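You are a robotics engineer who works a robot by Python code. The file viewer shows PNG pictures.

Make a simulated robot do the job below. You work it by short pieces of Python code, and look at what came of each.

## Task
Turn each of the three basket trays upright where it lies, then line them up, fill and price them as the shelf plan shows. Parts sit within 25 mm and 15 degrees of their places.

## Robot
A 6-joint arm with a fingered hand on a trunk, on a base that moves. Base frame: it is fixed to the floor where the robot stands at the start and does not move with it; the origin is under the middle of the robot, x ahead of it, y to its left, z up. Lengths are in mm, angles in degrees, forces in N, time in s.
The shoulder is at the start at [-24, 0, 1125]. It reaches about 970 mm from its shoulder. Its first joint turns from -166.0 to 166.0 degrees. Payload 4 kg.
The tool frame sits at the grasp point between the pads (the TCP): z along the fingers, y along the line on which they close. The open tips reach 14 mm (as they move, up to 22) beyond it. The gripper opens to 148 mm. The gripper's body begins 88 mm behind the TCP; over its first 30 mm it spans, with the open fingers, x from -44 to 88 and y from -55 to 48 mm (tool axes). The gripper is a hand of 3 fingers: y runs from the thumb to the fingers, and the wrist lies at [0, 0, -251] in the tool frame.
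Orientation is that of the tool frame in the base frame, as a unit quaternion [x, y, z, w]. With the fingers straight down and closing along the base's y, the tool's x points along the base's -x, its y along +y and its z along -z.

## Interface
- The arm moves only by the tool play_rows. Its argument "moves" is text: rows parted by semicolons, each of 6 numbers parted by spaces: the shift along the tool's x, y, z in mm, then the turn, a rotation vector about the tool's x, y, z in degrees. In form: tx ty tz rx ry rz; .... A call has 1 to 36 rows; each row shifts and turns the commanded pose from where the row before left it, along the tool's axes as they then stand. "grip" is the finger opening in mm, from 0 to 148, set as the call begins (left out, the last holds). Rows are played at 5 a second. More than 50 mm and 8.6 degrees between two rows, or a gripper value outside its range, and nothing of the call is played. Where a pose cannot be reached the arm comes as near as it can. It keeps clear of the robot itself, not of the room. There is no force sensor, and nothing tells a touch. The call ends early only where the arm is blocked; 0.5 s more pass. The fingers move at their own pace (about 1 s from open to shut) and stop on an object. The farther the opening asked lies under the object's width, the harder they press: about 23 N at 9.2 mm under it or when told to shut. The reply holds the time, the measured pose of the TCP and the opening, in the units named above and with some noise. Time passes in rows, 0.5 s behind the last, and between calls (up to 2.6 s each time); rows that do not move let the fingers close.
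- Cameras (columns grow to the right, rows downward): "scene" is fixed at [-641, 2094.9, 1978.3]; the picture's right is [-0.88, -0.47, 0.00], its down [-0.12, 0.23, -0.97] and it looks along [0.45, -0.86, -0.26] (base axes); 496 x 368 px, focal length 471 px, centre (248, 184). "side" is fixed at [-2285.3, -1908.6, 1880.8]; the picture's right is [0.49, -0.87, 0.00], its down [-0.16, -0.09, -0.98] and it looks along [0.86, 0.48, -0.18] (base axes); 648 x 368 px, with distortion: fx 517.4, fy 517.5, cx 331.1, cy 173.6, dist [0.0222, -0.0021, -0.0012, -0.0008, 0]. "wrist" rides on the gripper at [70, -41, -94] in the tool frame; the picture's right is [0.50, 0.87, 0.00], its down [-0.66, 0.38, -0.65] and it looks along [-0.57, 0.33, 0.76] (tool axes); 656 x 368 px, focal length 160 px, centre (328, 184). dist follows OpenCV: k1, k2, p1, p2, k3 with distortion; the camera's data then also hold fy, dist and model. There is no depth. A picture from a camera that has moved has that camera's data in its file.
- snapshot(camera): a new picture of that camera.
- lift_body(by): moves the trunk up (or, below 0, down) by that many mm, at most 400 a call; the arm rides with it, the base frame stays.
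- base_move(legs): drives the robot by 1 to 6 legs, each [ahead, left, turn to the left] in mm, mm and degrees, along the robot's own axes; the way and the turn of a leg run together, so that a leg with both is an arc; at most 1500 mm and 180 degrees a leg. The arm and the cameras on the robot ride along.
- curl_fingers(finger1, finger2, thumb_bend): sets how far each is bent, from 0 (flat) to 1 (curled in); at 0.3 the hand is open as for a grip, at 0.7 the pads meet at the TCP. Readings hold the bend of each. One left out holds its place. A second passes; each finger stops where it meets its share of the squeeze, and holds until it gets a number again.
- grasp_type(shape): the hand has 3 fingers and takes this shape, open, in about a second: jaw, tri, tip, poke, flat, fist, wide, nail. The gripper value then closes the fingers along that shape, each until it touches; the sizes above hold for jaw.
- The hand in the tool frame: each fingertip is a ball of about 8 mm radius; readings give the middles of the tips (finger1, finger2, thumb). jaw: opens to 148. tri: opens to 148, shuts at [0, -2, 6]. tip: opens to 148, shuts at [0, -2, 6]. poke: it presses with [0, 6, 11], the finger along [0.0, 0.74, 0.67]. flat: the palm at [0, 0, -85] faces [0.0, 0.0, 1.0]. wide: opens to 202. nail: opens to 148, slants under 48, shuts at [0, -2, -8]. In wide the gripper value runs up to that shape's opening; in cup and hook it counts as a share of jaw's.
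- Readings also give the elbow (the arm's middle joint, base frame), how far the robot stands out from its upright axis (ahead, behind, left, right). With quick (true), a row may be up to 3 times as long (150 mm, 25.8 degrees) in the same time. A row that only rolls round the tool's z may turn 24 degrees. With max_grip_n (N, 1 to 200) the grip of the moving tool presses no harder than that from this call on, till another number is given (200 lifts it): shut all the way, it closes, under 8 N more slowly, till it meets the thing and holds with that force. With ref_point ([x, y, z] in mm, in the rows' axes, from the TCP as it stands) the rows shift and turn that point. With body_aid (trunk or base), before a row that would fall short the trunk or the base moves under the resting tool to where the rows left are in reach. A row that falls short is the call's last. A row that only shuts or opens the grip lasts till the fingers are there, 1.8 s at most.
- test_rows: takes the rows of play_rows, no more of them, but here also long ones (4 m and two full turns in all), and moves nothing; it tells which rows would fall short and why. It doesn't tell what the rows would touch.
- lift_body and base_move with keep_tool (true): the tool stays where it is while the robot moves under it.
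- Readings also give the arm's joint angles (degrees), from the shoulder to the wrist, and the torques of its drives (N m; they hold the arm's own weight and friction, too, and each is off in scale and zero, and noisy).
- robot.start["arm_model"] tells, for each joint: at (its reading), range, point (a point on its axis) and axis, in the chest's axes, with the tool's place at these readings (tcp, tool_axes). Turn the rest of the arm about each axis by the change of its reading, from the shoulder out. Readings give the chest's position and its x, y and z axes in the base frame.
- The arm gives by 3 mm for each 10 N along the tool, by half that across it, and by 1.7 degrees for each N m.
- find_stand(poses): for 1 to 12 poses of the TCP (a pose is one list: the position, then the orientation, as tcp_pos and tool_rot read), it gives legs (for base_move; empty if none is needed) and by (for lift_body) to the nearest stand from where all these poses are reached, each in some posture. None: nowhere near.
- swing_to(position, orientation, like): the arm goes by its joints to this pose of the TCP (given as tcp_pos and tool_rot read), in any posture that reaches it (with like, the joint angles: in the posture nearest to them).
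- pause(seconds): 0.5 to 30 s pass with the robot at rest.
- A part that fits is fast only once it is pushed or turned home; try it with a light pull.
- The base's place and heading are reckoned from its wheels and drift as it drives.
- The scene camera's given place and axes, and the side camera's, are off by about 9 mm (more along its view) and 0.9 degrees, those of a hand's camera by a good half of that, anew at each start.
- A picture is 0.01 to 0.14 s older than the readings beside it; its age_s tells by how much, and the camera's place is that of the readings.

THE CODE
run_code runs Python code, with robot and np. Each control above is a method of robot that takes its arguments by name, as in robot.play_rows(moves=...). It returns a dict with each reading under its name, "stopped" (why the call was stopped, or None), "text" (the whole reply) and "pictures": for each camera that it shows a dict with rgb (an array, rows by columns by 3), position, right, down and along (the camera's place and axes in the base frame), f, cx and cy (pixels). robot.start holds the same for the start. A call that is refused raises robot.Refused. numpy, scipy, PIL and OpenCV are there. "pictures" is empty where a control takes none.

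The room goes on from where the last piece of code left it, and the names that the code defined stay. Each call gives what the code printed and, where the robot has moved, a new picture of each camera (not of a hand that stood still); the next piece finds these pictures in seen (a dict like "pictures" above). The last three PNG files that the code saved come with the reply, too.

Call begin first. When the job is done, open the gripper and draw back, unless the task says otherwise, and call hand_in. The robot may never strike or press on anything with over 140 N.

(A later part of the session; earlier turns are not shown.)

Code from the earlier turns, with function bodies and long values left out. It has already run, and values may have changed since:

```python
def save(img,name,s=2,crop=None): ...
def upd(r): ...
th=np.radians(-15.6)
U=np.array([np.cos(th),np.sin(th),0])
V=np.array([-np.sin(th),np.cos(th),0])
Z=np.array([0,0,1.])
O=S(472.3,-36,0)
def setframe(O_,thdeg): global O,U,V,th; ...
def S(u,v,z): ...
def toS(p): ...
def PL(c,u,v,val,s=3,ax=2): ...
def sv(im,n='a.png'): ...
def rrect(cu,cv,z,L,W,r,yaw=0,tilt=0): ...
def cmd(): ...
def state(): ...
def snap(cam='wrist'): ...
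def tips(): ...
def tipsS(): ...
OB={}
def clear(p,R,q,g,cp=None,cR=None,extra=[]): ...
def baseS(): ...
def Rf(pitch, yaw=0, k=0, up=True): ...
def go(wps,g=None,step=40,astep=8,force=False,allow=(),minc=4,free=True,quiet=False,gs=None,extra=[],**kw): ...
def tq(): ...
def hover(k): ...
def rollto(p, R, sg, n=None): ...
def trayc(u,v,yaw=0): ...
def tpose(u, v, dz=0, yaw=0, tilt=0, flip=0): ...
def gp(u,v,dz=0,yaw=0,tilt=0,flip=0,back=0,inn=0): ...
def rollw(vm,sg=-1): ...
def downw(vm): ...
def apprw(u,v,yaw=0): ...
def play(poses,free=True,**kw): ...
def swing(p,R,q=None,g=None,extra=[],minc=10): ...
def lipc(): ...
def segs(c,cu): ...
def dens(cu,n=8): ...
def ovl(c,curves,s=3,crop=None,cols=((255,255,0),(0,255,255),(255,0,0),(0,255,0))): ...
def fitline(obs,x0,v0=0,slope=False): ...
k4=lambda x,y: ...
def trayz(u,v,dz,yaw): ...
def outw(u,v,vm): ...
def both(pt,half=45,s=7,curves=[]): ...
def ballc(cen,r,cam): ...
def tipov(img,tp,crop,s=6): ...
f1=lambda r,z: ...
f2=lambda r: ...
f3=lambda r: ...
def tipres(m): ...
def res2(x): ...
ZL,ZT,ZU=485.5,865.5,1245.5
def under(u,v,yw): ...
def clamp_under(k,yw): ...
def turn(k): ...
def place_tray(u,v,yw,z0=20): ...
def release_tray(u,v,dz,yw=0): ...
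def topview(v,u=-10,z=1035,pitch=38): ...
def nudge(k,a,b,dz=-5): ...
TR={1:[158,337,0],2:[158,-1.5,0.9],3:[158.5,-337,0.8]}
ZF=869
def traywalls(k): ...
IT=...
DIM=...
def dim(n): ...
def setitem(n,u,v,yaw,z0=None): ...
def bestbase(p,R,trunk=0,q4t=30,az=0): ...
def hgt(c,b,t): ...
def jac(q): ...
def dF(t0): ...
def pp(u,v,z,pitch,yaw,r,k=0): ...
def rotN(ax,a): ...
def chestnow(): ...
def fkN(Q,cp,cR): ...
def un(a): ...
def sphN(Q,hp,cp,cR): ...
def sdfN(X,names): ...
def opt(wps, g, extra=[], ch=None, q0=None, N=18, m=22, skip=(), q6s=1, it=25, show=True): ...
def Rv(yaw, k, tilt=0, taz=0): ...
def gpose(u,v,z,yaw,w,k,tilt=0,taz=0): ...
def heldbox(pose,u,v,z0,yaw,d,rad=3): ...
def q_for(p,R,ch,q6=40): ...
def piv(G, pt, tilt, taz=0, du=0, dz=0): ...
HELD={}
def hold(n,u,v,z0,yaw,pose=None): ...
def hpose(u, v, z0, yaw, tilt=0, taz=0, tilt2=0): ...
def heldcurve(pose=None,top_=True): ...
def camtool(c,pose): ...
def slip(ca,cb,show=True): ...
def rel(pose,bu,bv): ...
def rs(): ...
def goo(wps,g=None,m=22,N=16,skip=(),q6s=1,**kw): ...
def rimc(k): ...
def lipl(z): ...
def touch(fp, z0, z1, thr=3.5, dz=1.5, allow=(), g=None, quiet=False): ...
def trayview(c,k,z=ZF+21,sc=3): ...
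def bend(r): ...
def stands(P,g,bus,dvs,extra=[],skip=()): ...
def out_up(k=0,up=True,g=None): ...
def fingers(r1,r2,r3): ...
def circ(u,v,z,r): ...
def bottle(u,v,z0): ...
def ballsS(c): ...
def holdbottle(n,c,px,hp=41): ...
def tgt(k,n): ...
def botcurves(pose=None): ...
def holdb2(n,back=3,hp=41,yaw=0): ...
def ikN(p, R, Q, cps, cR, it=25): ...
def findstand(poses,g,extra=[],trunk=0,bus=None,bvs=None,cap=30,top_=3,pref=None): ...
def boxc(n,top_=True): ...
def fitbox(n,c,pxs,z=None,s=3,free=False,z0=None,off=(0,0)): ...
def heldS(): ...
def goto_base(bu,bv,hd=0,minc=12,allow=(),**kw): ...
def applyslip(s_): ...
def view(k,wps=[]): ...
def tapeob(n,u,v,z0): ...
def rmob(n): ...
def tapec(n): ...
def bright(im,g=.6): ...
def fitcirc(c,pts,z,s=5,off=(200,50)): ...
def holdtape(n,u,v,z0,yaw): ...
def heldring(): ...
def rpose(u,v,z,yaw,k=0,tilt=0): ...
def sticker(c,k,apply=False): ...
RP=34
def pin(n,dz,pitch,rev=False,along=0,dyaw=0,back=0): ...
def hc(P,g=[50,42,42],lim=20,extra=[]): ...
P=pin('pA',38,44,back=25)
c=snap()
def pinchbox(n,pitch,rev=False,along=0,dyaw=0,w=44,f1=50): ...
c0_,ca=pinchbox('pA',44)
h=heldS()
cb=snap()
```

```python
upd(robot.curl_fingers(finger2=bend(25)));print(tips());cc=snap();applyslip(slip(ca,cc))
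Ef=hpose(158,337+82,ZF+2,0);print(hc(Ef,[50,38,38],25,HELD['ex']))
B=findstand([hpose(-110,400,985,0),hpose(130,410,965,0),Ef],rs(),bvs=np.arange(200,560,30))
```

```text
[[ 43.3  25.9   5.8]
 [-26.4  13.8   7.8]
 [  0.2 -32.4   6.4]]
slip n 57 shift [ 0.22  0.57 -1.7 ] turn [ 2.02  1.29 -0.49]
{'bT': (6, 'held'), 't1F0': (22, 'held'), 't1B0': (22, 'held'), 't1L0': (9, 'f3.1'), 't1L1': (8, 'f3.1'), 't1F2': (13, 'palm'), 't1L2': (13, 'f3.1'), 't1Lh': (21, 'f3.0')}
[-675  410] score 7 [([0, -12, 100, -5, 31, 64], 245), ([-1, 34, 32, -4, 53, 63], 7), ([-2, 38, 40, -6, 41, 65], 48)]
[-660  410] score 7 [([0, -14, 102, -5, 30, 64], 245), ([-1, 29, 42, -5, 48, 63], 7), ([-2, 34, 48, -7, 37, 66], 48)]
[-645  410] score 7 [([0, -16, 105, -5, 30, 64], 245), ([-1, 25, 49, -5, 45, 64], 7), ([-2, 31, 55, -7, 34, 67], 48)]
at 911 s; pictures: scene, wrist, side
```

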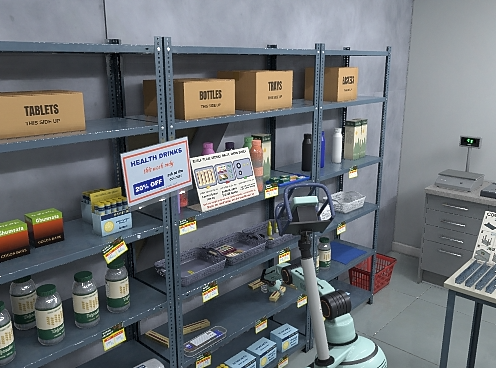

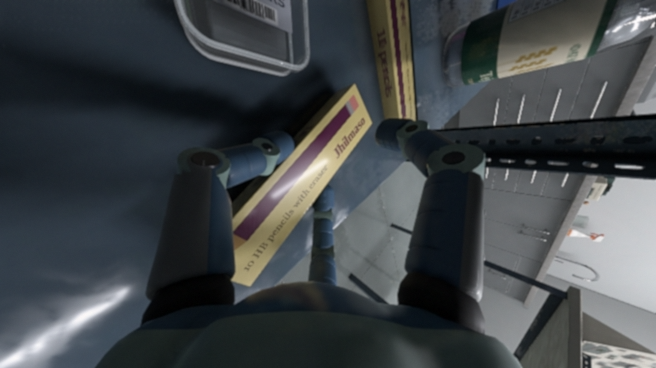

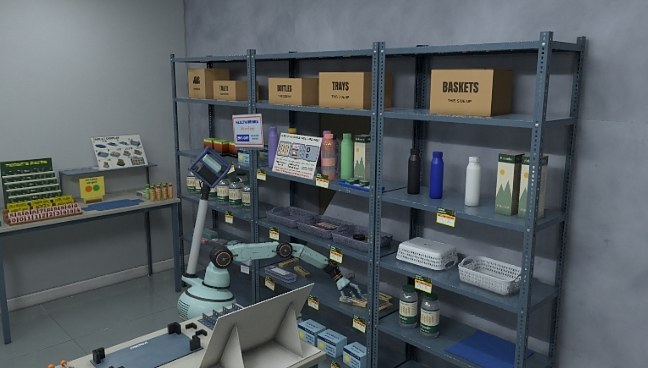

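```python
B=(-635,370)
P1=rel(hpose(-90,400,985,0),*B);print(toS(P1[0]))
goo([hpose(50,-200,ZL+40,-68,-6,-68),hpose(-70,-100,ZL+90,-55,-14,-55),hpose(-110,0,800,-30,-10,-30),P1],m=30,step=30,astep=6,N=22)
goto_base(*B);upd(robot.pause(seconds=.5));c=snap();state();print(tips());s_=slip(cc,c)
sv(bright(ovl(c,[heldcurve(),rimc(1),circ(*TR[1][:2],ZF+1.5,5),lipl(ZT)],2),.8),'a.png');sticker(c,1)
```

```text
[ -17.27  136.2  1017.41]
opt {'bL': '4 held@0.0'} q [-10. -15.  39. -69.  32.  81.] [ 22.  71. 106. -20.  60. 166.]
base [-635.7   367.92   -0.55]
t 924.2 tcpS [ -83.86  407.87 1017.  ] z [0.74, -0.04, -0.68] y [0.32, -0.86, 0.39] gap 58.3 q [-10.  -13.7 102.4 -20.1  32.   81.3] trunk -2.0
[[ 43.3  25.9   5.8]
 [-26.4  13.8   7.8]
 [  0.2 -32.4   6.4]]
slip n 38 shift [ 0.81 -0.04  0.49] turn [ 0.04  0.43 -0.25]
sticker 1 [-3.3  0.2] [89.67 82.67]
at 924 s; pictures: scene, wrist, side, a.png
```

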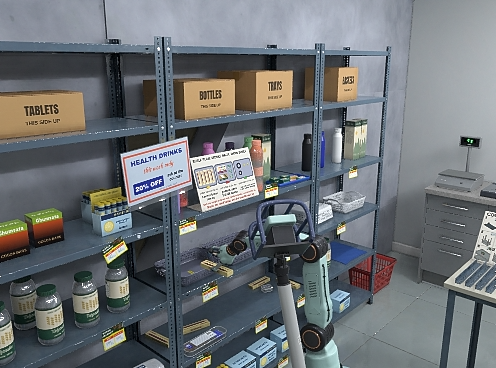

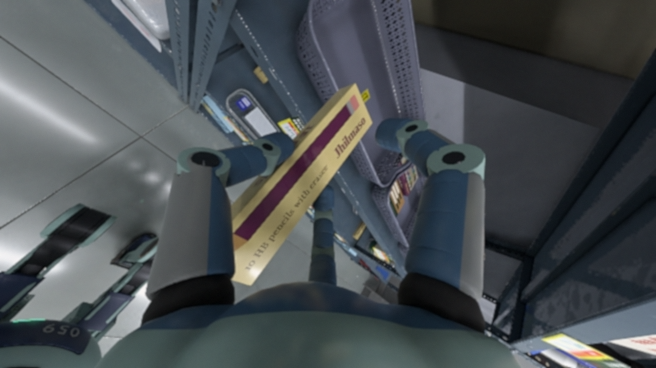

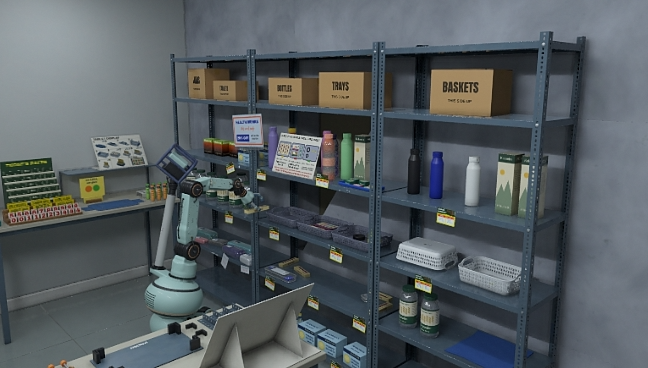

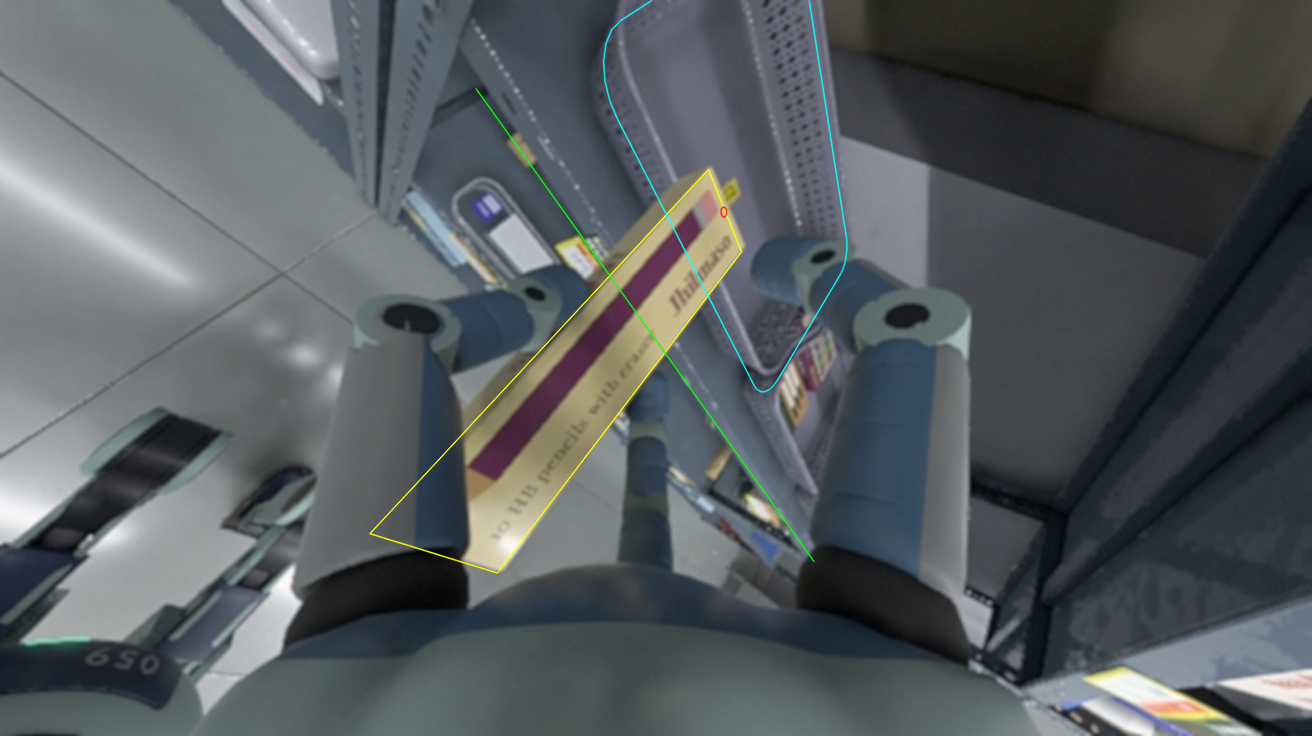

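```python
applyslip(s_)
save(bright(c['rgb'],.8),'a.png',6,(215,0,445,260))
```

```text
at 924 s; pictures: a.png
```

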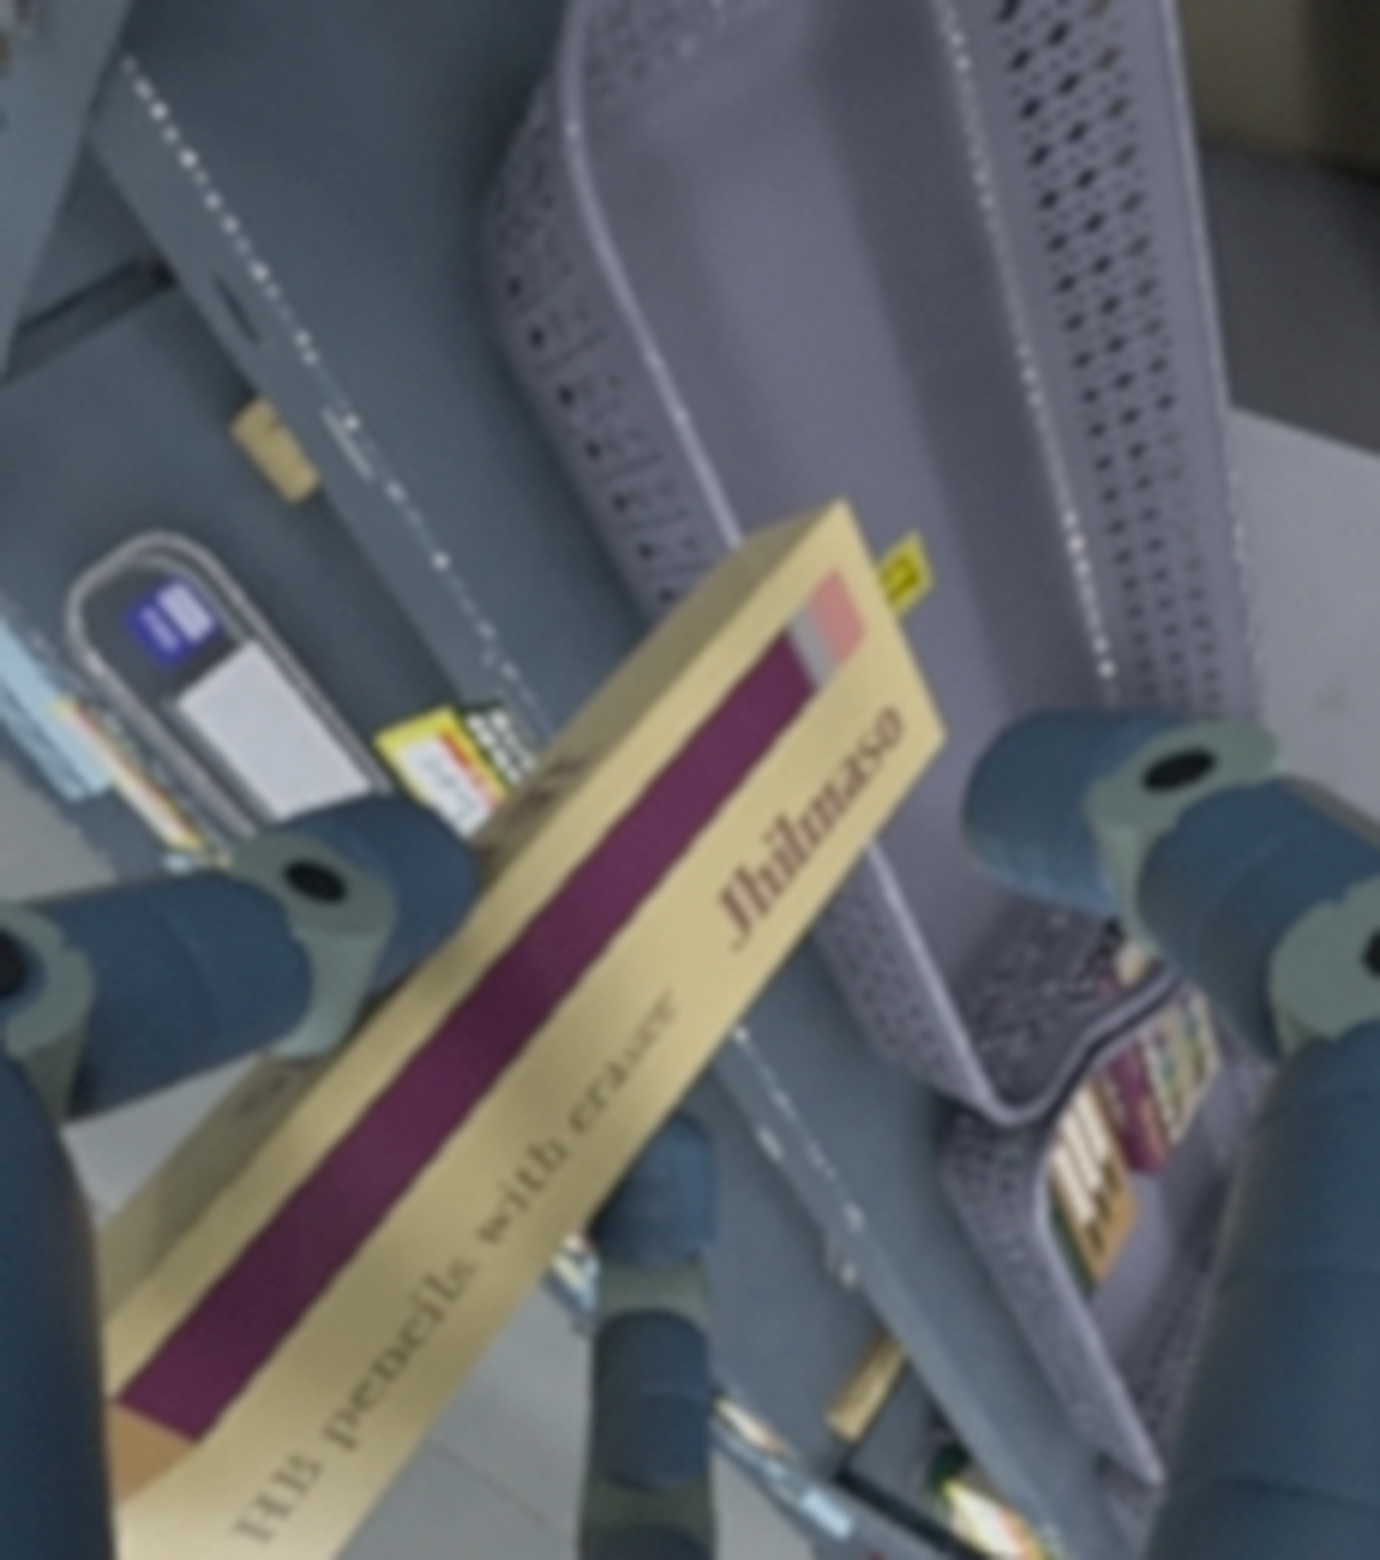

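```python
def PC(c,pts,z,s,off): return np.array([PL(c,x+off[0]*s,y+off[1]*s,z,s=s)[:2] for x,y in pts])
print('lip',PC(c,[(128,65),(260,270),(440,560),(742,1030),(855,1215)],ZT-1,6,(215,0)))
print('front rim',PC(c,[(625,300),(730,530),(900,920),(975,1075),(1075,1330),(1150,1470)],932,6,(215,0)))
print('back rim',PC(c,[(1172,20),(1210,280),(1240,520),(1262,700)],932,6,(215,0)))
print('right rim',PC(c,[(1030,1115),(1050,1095)],932,6,(215,0)),'left',PC(c,[(575,20),(568,90)],932,6,(215,0)))
print('sticker',PC(c,[(917,535),(932,580)],ZF+1.5,6,(215,0)))
```

```text
lip [[ 24.72 544.49]
 [ 24.45 509.49]
 [ 22.25 445.5 ]
 [ 19.95 270.24]
 [ 15.95 156.58]]
front rim [[ 51.54 466.59]
 [ 51.17 419.68]
 [ 47.25 302.63]
 [ 48.06 229.89]
 [ 37.36  68.62]
 [ 41.05 -91.28]]
back rim [[308.85 434.87]
 [309.72 364.21]
 [306.33 280.94]
 [302.59 201.4 ]]
right rim [[ 64.78 187.72]
 [ 78.97 183.06]] left [[ 69.62 504.8 ]
 [ 60.74 497.38]]
sticker [[196.06 352.6 ]
 [195.72 335.49]]
at 924 s; pictures: none, as the robot has not moved
```

```python
def shift(du,dv,dth=0,about=(0,0)):
    P_=S(about[0]+du,about[1]+dv,0);a=th+np.radians(dth);U2=np.array([np.cos(a),np.sin(a),0]);V2=np.array([-np.sin(a),np.cos(a),0])
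    setframe(P_-about[0]*U2-about[1]*V2,np.degrees(a))
shift(19,7.5,-1.1,(158,337));print(baseS())
im1=bright(ovl(c,[rimc(1),rimc(2),circ(*TR[1][:2],ZF+1.5,5),lipl(ZT)],2),.8)
goo([hpose(60,400,965,0,8),hpose(155,400,945,0,4),hpose(158,405,ZF+30,0)],step=20,astep=4,N=16)
upd(robot.pause(seconds=.5));c2_=snap()
sv(np.vstack([im1,bright(ovl(c2_,[heldcurve(),rimc(1),circ(*TR[1][:2],ZF+1.5,5)],2),.8)]),'a.png')
```

```text
[-654.96  345.03    0.55]
opt {} q [-10. -14.  45. -20.  32.  73.] [ -6.  34. 103. -13.  41.  82.]
at 930 s; pictures: scene, wrist, side, a.png
```

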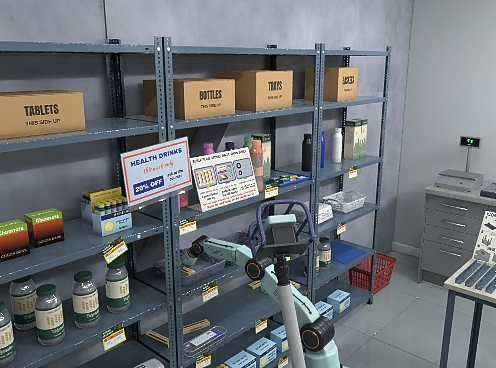

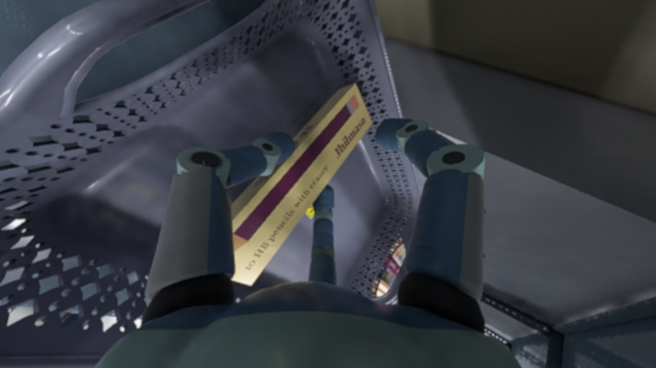

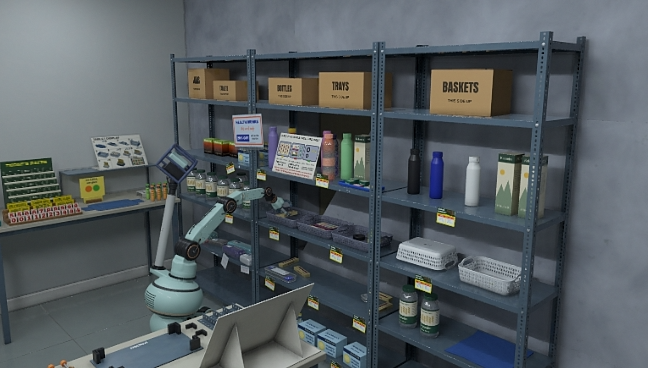

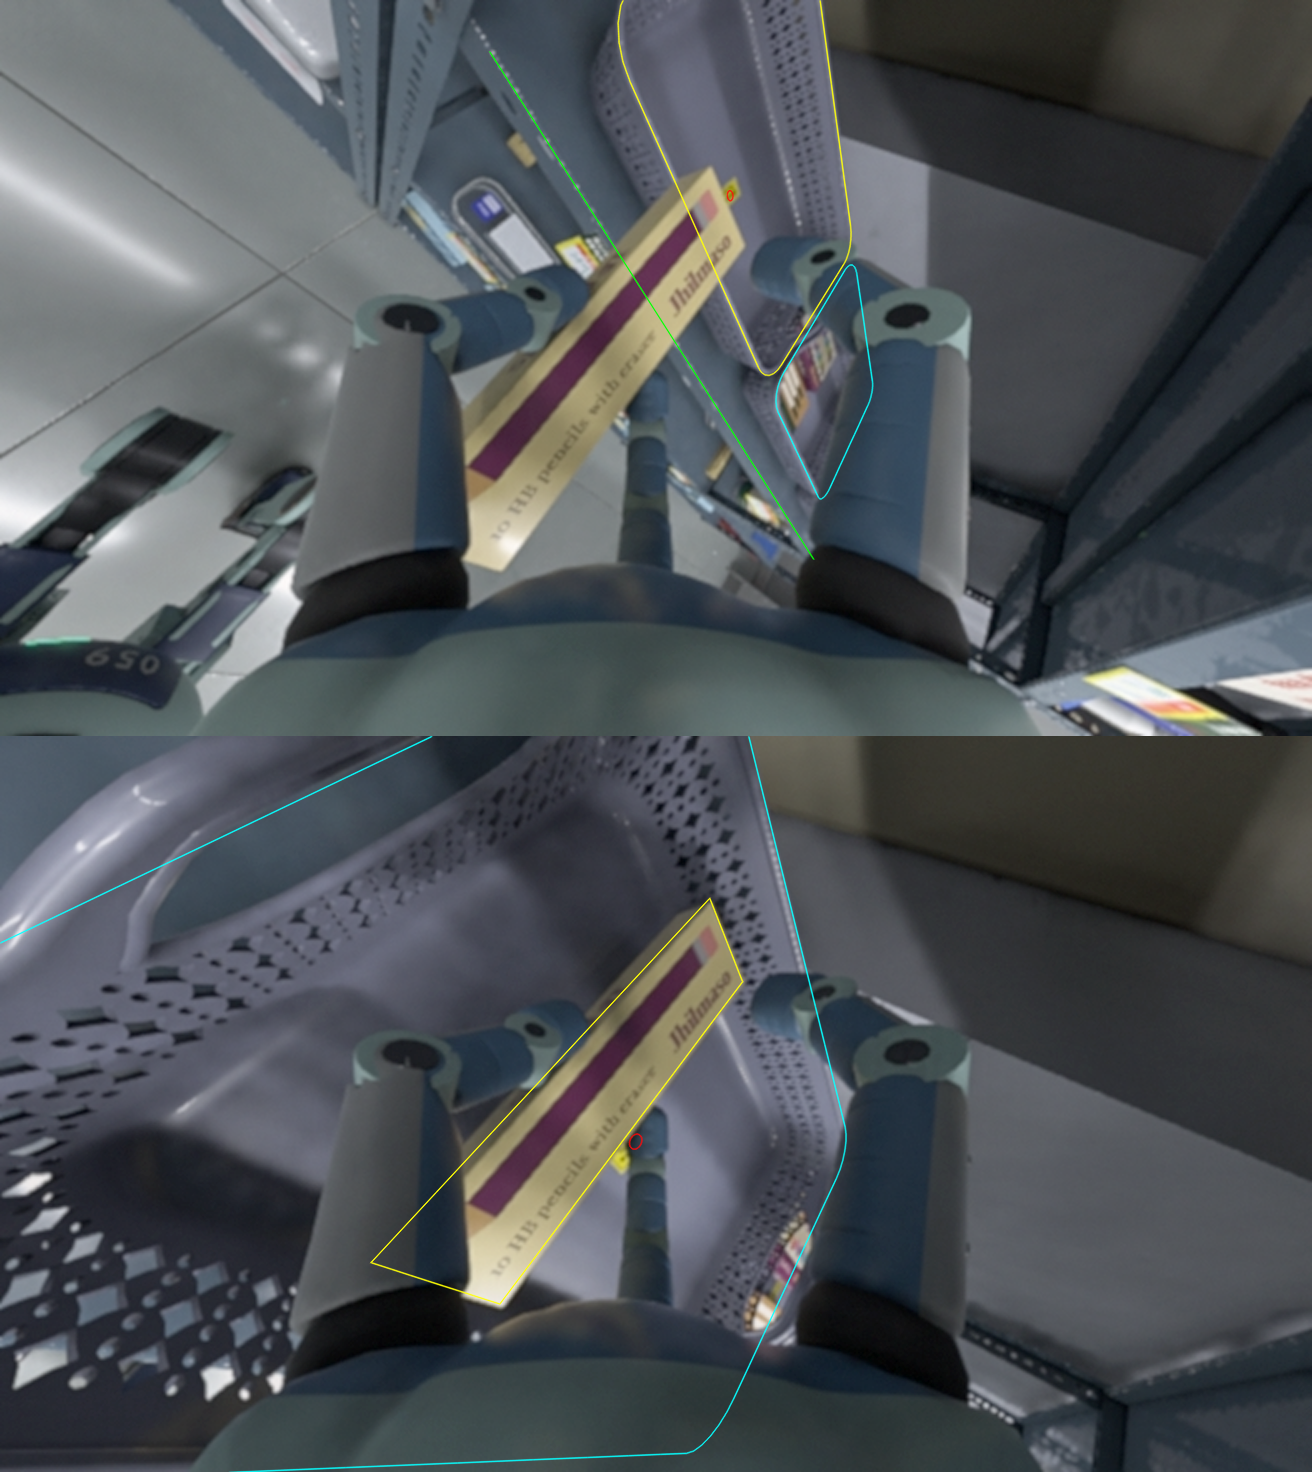

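```python
def setdown(n,u,v,yaw,ro=39,f1=50,allow=(),z0=7):
    go([hpose(u,v,ZF+z0+7,yaw)],extra=HELD['ex'],step=10,astep=3,allow=allow)
    z=touch(lambda z:hpose(u,v,z,yaw),ZF+z0,ZF-5,thr=2.5,allow=allow)
    E=hpose(u,v,z+1.5,yaw);go([E],quiet=True,free=False,allow=('bT',)+allow)
    fingers(f1,ro,ro);HELD.clear();setitem(n,u,v,yaw,ZF+1.5)
    go([(E[0]+27*Z,E[1])],step=9,allow=(n,'bT')+allow,quiet=True)
setdown('pA',158,416,0)
fingers(25,42,42)
def pusher(u,vface,sg,dz=12.5,pitch=52,yaw=0): return pp(u,vface-sg*6.5,ZF+1.5+dz,pitch,90*sg+yaw,42)
Pp=pusher(158,416-22-14,1,36)
print(hc(pusher(158,451-22,1),[25,42,42]))
B=findstand([cmd(),Pp,pusher(158,451-22,1)],[25,42,42],bvs=np.arange(200,460,30));print(baseS())
```

```text
chk n=2 err 0.0 dq 2 q4 44..47 q5 -15..-12 q6 38..41 q7 72..75 {'bT': '18 held@1', 't1L1': '14 f3.1@1', 't1F2': '20 palm@1', 't1L2': '17 f3.1@1'}
touch [(874.5, 0.1), (873.0, -0.5), (871.5, 0.0), (870.0, 0.8), (868.5, 2.1), (867.0, 4.1)]
{'bT': (9, 'tip3'), 't1L1': (19, 'f1.2'), 't1L2': (19, 'f1.2'), 'pA': (-16, 'tip3')}
[-465  410] score 30 [([-2, 0, 101, -15, 18, 75], 41), ([18, 39, 32, 42, 105, -40], 39), ([13, 34, 45, 40, 96, -42], 63)]
[-450  410] score 30 [([-2, -3, 104, -15, 17, 76], 41), ([18, 34, 42, 41, 102, -43], 39), ([13, 30, 52, 40, 94, -44], 55)]
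[-465  380] score 30 [([-7, 0, 101, -26, 20, 87], 37), ([15, 36, 37, 41, 101, -39], 39), ([10, 32, 48, 40, 93, -40], 61)]
[-654.96  345.03    0.55]
at 939 s; pictures: scene, wrist, side
```

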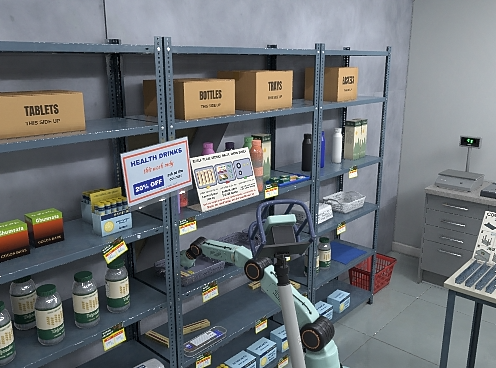

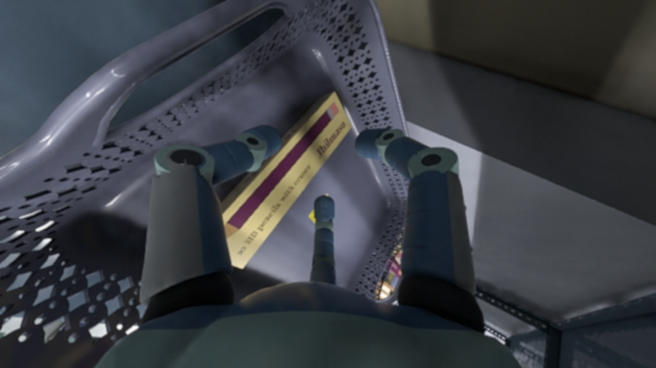

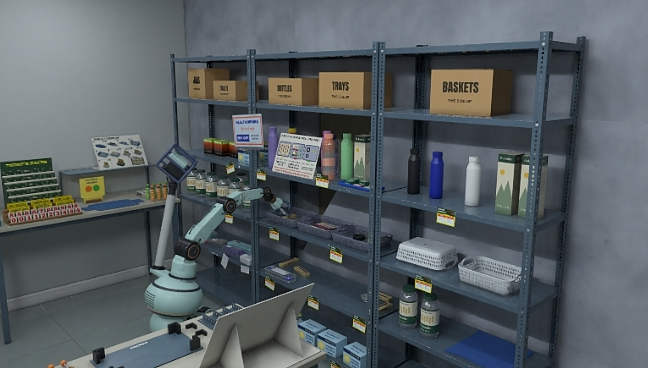

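```python
p,R=cmd();go([(p+15*Z-10*U-25*V,R)],quiet=True)
goto_base(-468,395,keep_tool=True)
goo([pp(158,370,ZF+50,50,45,42),Pp],N=12,step=20,astep=6)
upd(robot.pause(seconds=.5));c=snap();state()
sv(bright(ovl(c,[boxc('pA'),rimc(1),circ(*TR[1][:2],ZF+1.5,5)],3),.8),'a.png')
```

```text
base [-465.49  393.36    0.85]
opt {} q [ -0.  -2.  33. -10.  20. -39.] [ 17.  38. 101.  42. 104.  70.]
t 949.7 tcpS [159.91 385.68 924.2 ] z [-0.0, 0.62, -0.79] y [0.86, 0.4, 0.31] gap 44.5 q [ 17.5  39.4  31.1  42.1 104.5 -38.8] trunk -2.0
at 950 s; pictures: scene, wrist, side, a.png
```

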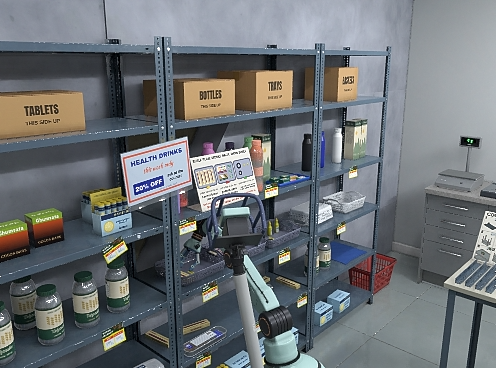

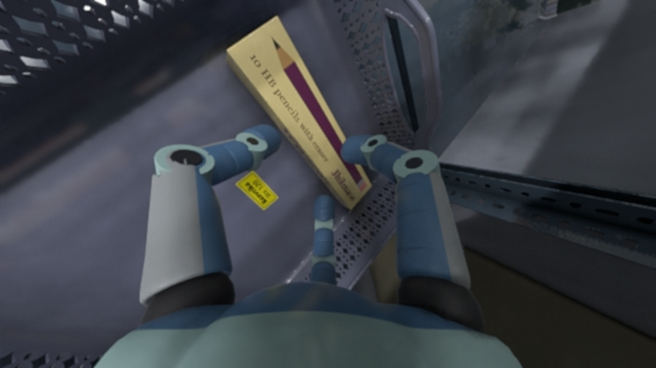

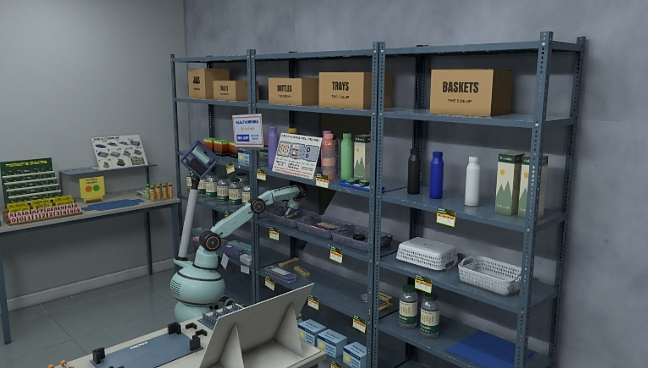

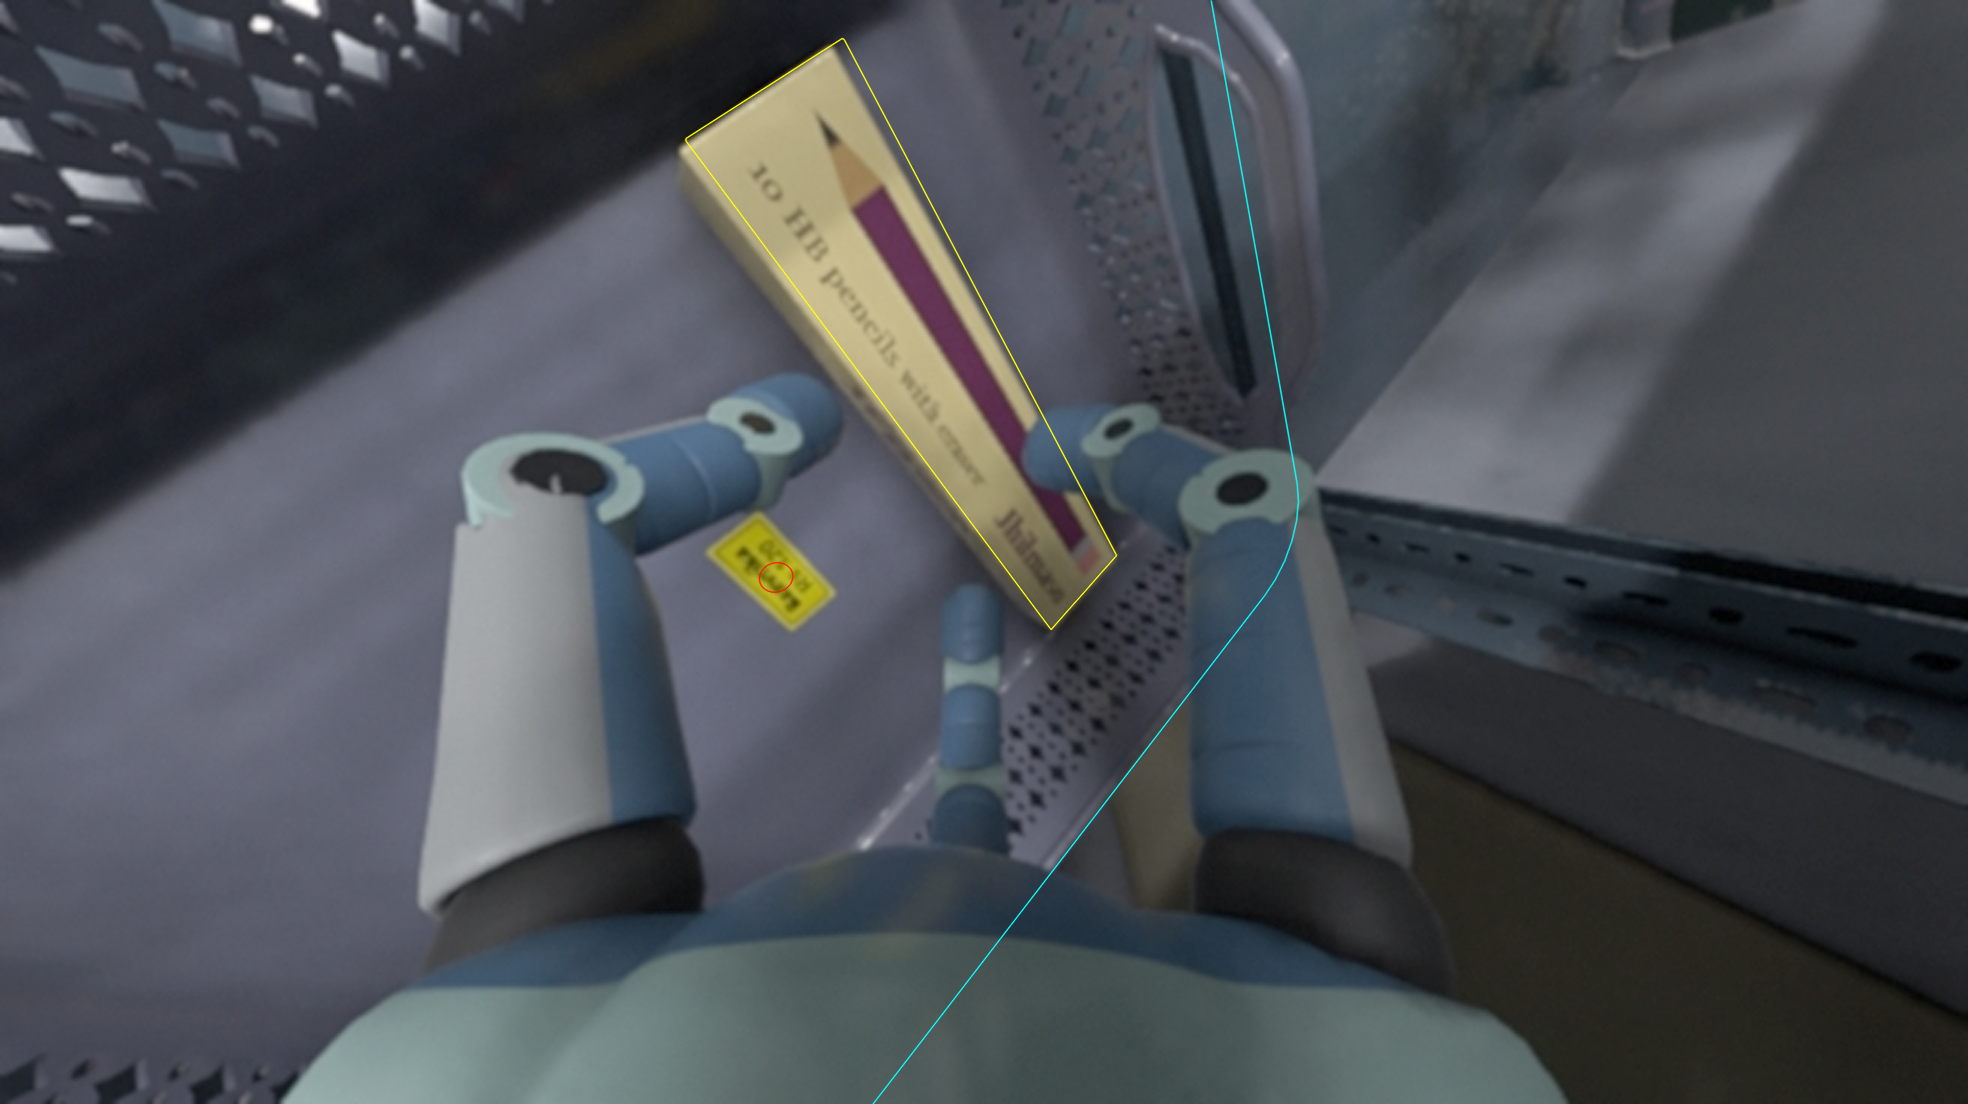

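```python
def push(n,vto,sg,u=158,allow=()):
    v0=IT[n][1]-sg*22;v1=vto-sg*22
    go([pusher(u,v0-sg*12,sg)],step=10,quiet=True,allow=('bT',)+allow);t0=tq()
    go([pusher(u,v1,sg)],step=4,allow=(n,'bT')+allow,free=False);print('force',dF(t0))
    setitem(n,IT[n][0],vto,0,ZF+1.5)
    go([pusher(u,v1-sg*14,sg),pusher(u,v1-sg*25,sg,40)],step=10,allow=(n,'bT')+allow,quiet=True)
    upd(robot.pause(seconds=.5));return snap()
sticker(c,1)
c=push('pA',451,1)
sv(bright(ovl(c,[boxc('pA'),rimc(1),circ(*TR[1][:2],ZF+1.5,5)],3),.8),'a.png')
```

```text
sticker 1 [-0.5  0.8] [19.67 38.18]
chk n=12 err 0.0 dq 2 q4 39..46 q5 40..41 q6 95..100 q7 -42..-41 {'bT': '9 tip2@11', 't1L1': '19 f1.2@11', 't1L2': '19 f1.2@11', 'pA': '-16 tip2@11'}
force [-0.37 -0.78  0.37]
at 955 s; pictures: scene, wrist, side, a.png
```

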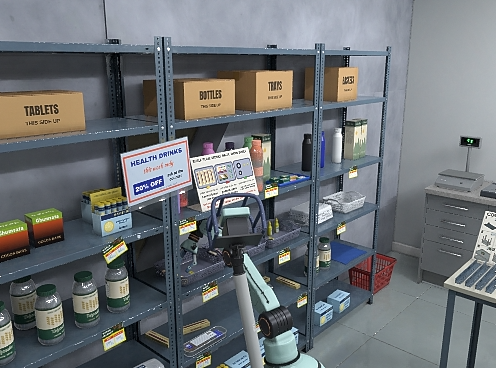

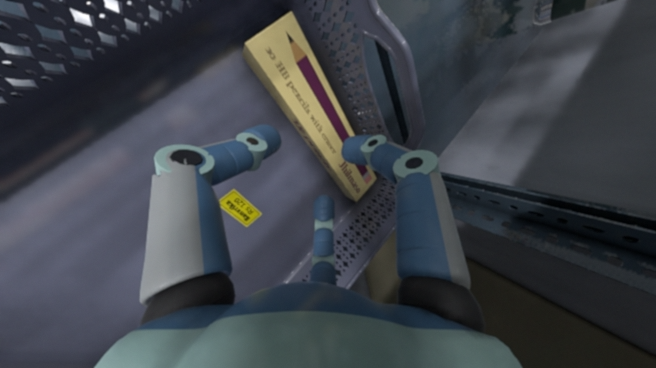

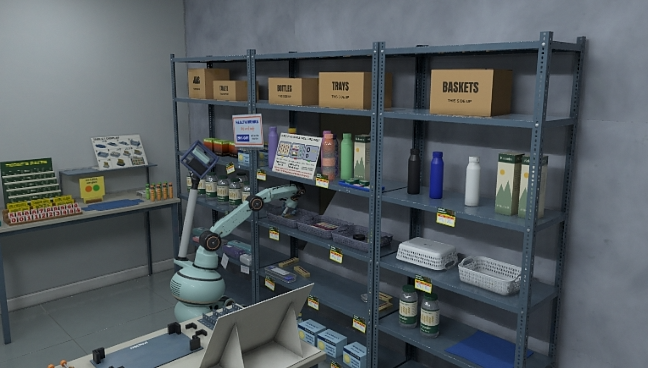

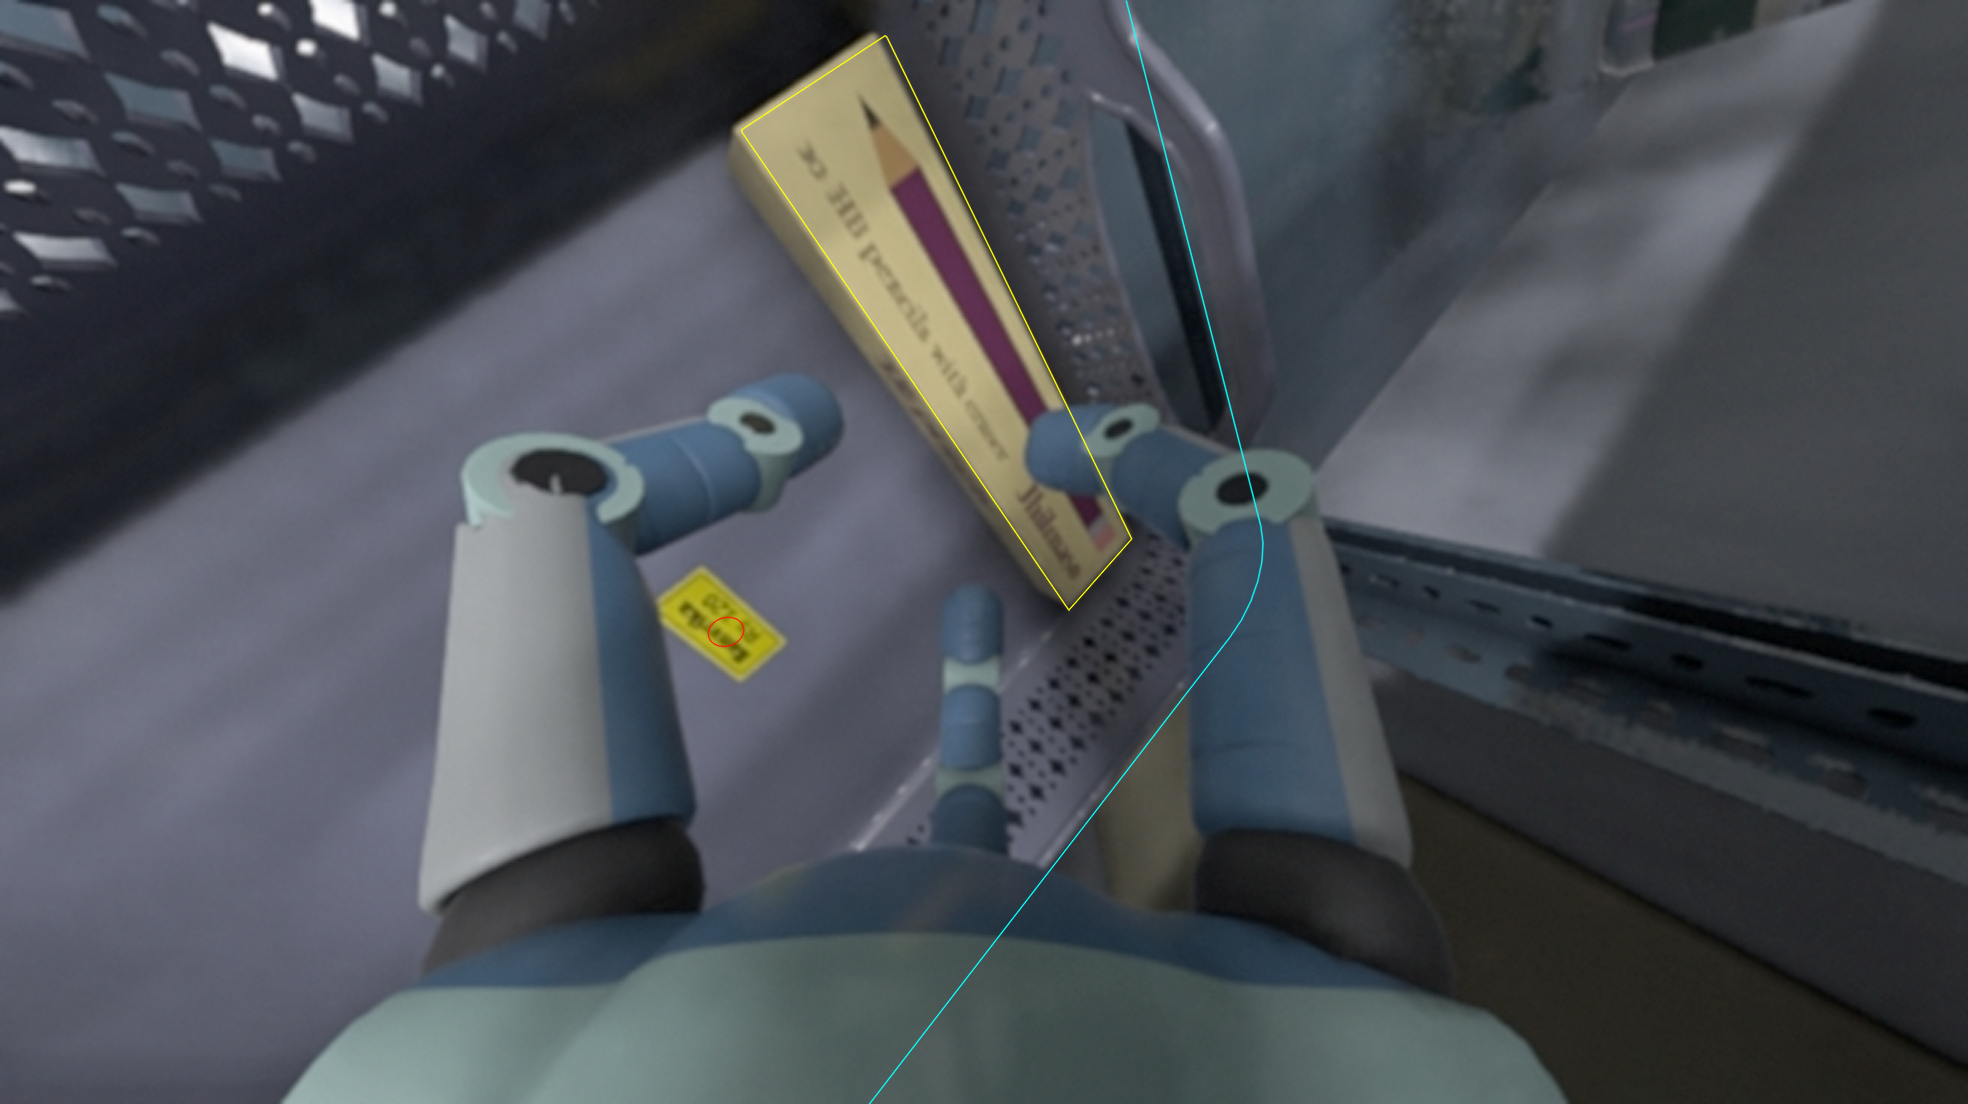

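```python
setitem('pA',157,449.5,0,ZF+1.5)
goo([pp(150,370,ZF+55,50,45,42),pp(120,380,ZF+85,45,10,42),(S(-60,393,1010),Rf(52,0,0,True))],N=16)
for pit in (35,30):
    print(hc(pin('pE',13,pit)));B=findstand([pin('pE',13,pit),pin('pE',35,pit,back=25),pin('pE',50,pit,back=120)],[50,42,42],bvs=np.arange(200,900,40))
```

```text
opt {} q [  2. -32.  36.   1.  42. -38.] [ 15.  36. 116.  41. 101.  58.]
{'bL': (2, 'tip3'), 'pE': (6, 'tip3')}
[-615  560] score 5 [([6, 78, 27, 65, 13, -11], 5), ([7, 67, 48, 106, 13, -53], 10), ([9, 52, 81, 145, 26, -95], 43)]
[-600  560] score 4 [([7, 73, 39, 93, 12, -40], 4), ([7, 64, 55, 120, 15, -68], 8), ([10, 51, 85, 147, 28, -98], 42)]
[-585  560] score 4 [([7, 69, 48, 113, 13, -61], 4), ([7, 62, 61, 130, 17, -78], 5), ([10, 50, 89, 149, 30, -100], 41)]
{'bL': (1, 'f3.2'), 'pE': (6, 'tip3')}
[-615  560] score 6 [([7, 77, 34, 109, 13, -55], 7), ([7, 67, 52, 132, 18, -80], 6), ([10, 53, 83, 151, 33, -102], 52)]
[-615  600] score 4 [([10, 79, 29, 95, 16, -41], 4), ([11, 69, 49, 122, 19, -70], 8), ([13, 54, 81, 144, 34, -96], 53)]
[-600  560] score 4 [([7, 73, 44, 127, 16, -74], 4), ([7, 65, 58, 139, 21, -87], 4), ([10, 52, 87, 152, 35, -103], 52)]
at 960 s; pictures: scene, wrist, side
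```

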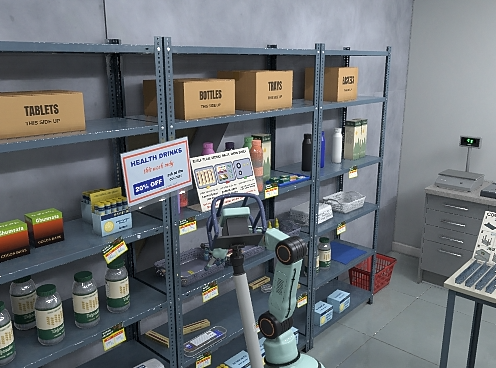

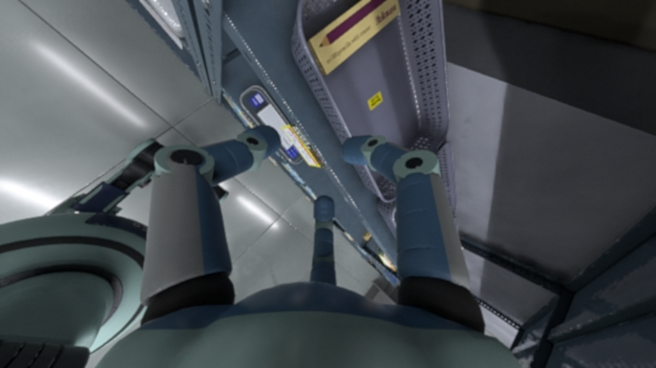

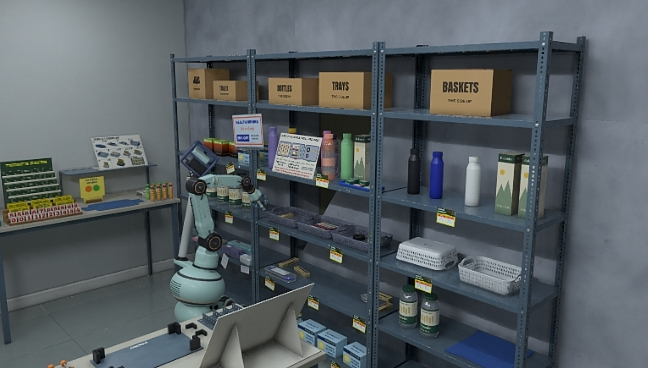

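```python
for pit,dy in ((36,12),(38,12),(36,16)):
    print(hc(pin('pE',13,pit,dyaw=dy)));B=findstand([pin('pE',13,pit,dyaw=dy),pin('pE',35,pit,dyaw=dy,back=25),pin('pE',55,pit,dyaw=dy,back=120)],[50,42,42],bvs=np.arange(300,700,30),top_=2)
for pit,dy in ((45,-15),(48,-18)):
    print(hc(pin('pB',13,pit,dyaw=dy),lim=30));findstand([pin('pB',13,pit,dyaw=dy),pin('pB',35,pit,dyaw=dy,back=10)],[50,42,42],bvs=np.arange(-700,100,30),top_=3)
```

```text
{'bL': (2, 'tip3'), 'pE': (5, 'tip3')}
[-555  660] score 16 [([18, 73, 40, 84, 32, -43], 19), ([20, 65, 53, 92, 33, -53], 17), ([26, 54, 79, 106, 40, -75], 16)]
[-570  660] score 16 [([18, 78, 29, 74, 33, -32], 21), ([19, 68, 47, 86, 33, -46], 20), ([25, 55, 75, 103, 39, -71], 15)]
{'bL': (2, 'tip3'), 'pE': (5, 'tip3')}
[-540  630] score 9 [([16, 67, 51, 90, 29, -50], 19), ([17, 61, 62, 96, 31, -58], 11), ([23, 50, 85, 109, 38, -78], 8)]
[-555  600] score 9 [([13, 68, 48, 87, 27, -46], 24), ([15, 62, 60, 96, 28, -56], 8), ([20, 50, 85, 112, 36, -78], 8)]
{'bL': (2, 'tip3'), 'pE': (4, 'tip3')}
[-540  690] score 10 [([22, 75, 36, 79, 39, -42], 22), ([24, 67, 50, 86, 40, -51], 10), ([30, 56, 74, 96, 45, -70], 12)]
[-555  660] score 8 [([19, 76, 34, 78, 37, -38], 28), ([21, 68, 48, 86, 37, -49], 7), ([27, 56, 74, 98, 43, -70], 12)]
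{'bL': (2, 'tip3'), 'postR': (14, 'wrist'), 'pB': (4, 'tip2')}
[-465   50] score 30 [([46, 79, 31, 61, 32, -11], 29), ([47, 72, 41, 67, 31, -18], 32)]
[-510  -10] score 30 [([40, 74, 39, 64, 26, -12], 29), ([41, 68, 47, 69, 25, -18], 32)]
[-480   20] score 30 [([44, 74, 39, 67, 28, -17], 29), ([45, 69, 47, 71, 28, -22], 30)]
{'bL': (2, 'tip3'), 'postR': (19, 'wrist'), 'pB': (3, 'tip2')}
[-480   20] score 30 [([43, 74, 37, 55, 28, -3], 30), ([44, 69, 46, 60, 27, -9], 37)]
[-450   50] score 30 [([46, 75, 37, 58, 30, -7], 32), ([47, 70, 45, 62, 29, -13], 36)]
[-495  -10] score 30 [([40, 71, 43, 59, 24, -6], 31), ([41, 66, 50, 63, 23, -11], 37)]
at 960 s; pictures: none, as the robot has not moved
```

```python
def postc(sg,z0=ZL,z1=ZT-32): return np.array([S(40,sg*535,z0),S(-3,sg*535,z0),S(-3,sg*535,z1),S(-3,sg*622,z1)])
def lowc(): return [lipl(ZL),postc(1),postc(-1)]+[boxc(n) for n in('pB','pC','pD','pE','clearB','clearS') if n in OB and OB[n][0][2]<600]
goto_base(-565,655);fingers(50,46,46)
goo([(S(-110,520,800),Rf(50,10,0,True)),pp(-30,400,ZL+85,38,19,RP)],m=40,N=14)
upd(robot.pause(seconds=.5));c=snap();state()
sv(bright(ovl(c,lowc(),3),.8),'a.png')
```

```text
base [-565.72  656.74   -0.05]
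opt {} q [  2. -32. 105.   2.  43. -90.] [ 40.  42. 116. 105.  52.  58.]
t 970.4 tcpS [-27.06 400.69 587.6 ] z [0.75, 0.25, -0.61] y [0.57, -0.72, 0.39] gap 69.5 q [ 40.4  42.1 105.4 104.9  51.7 -90.1] trunk -2.0
at 970 s; pictures: scene, wrist, side, a.png
```

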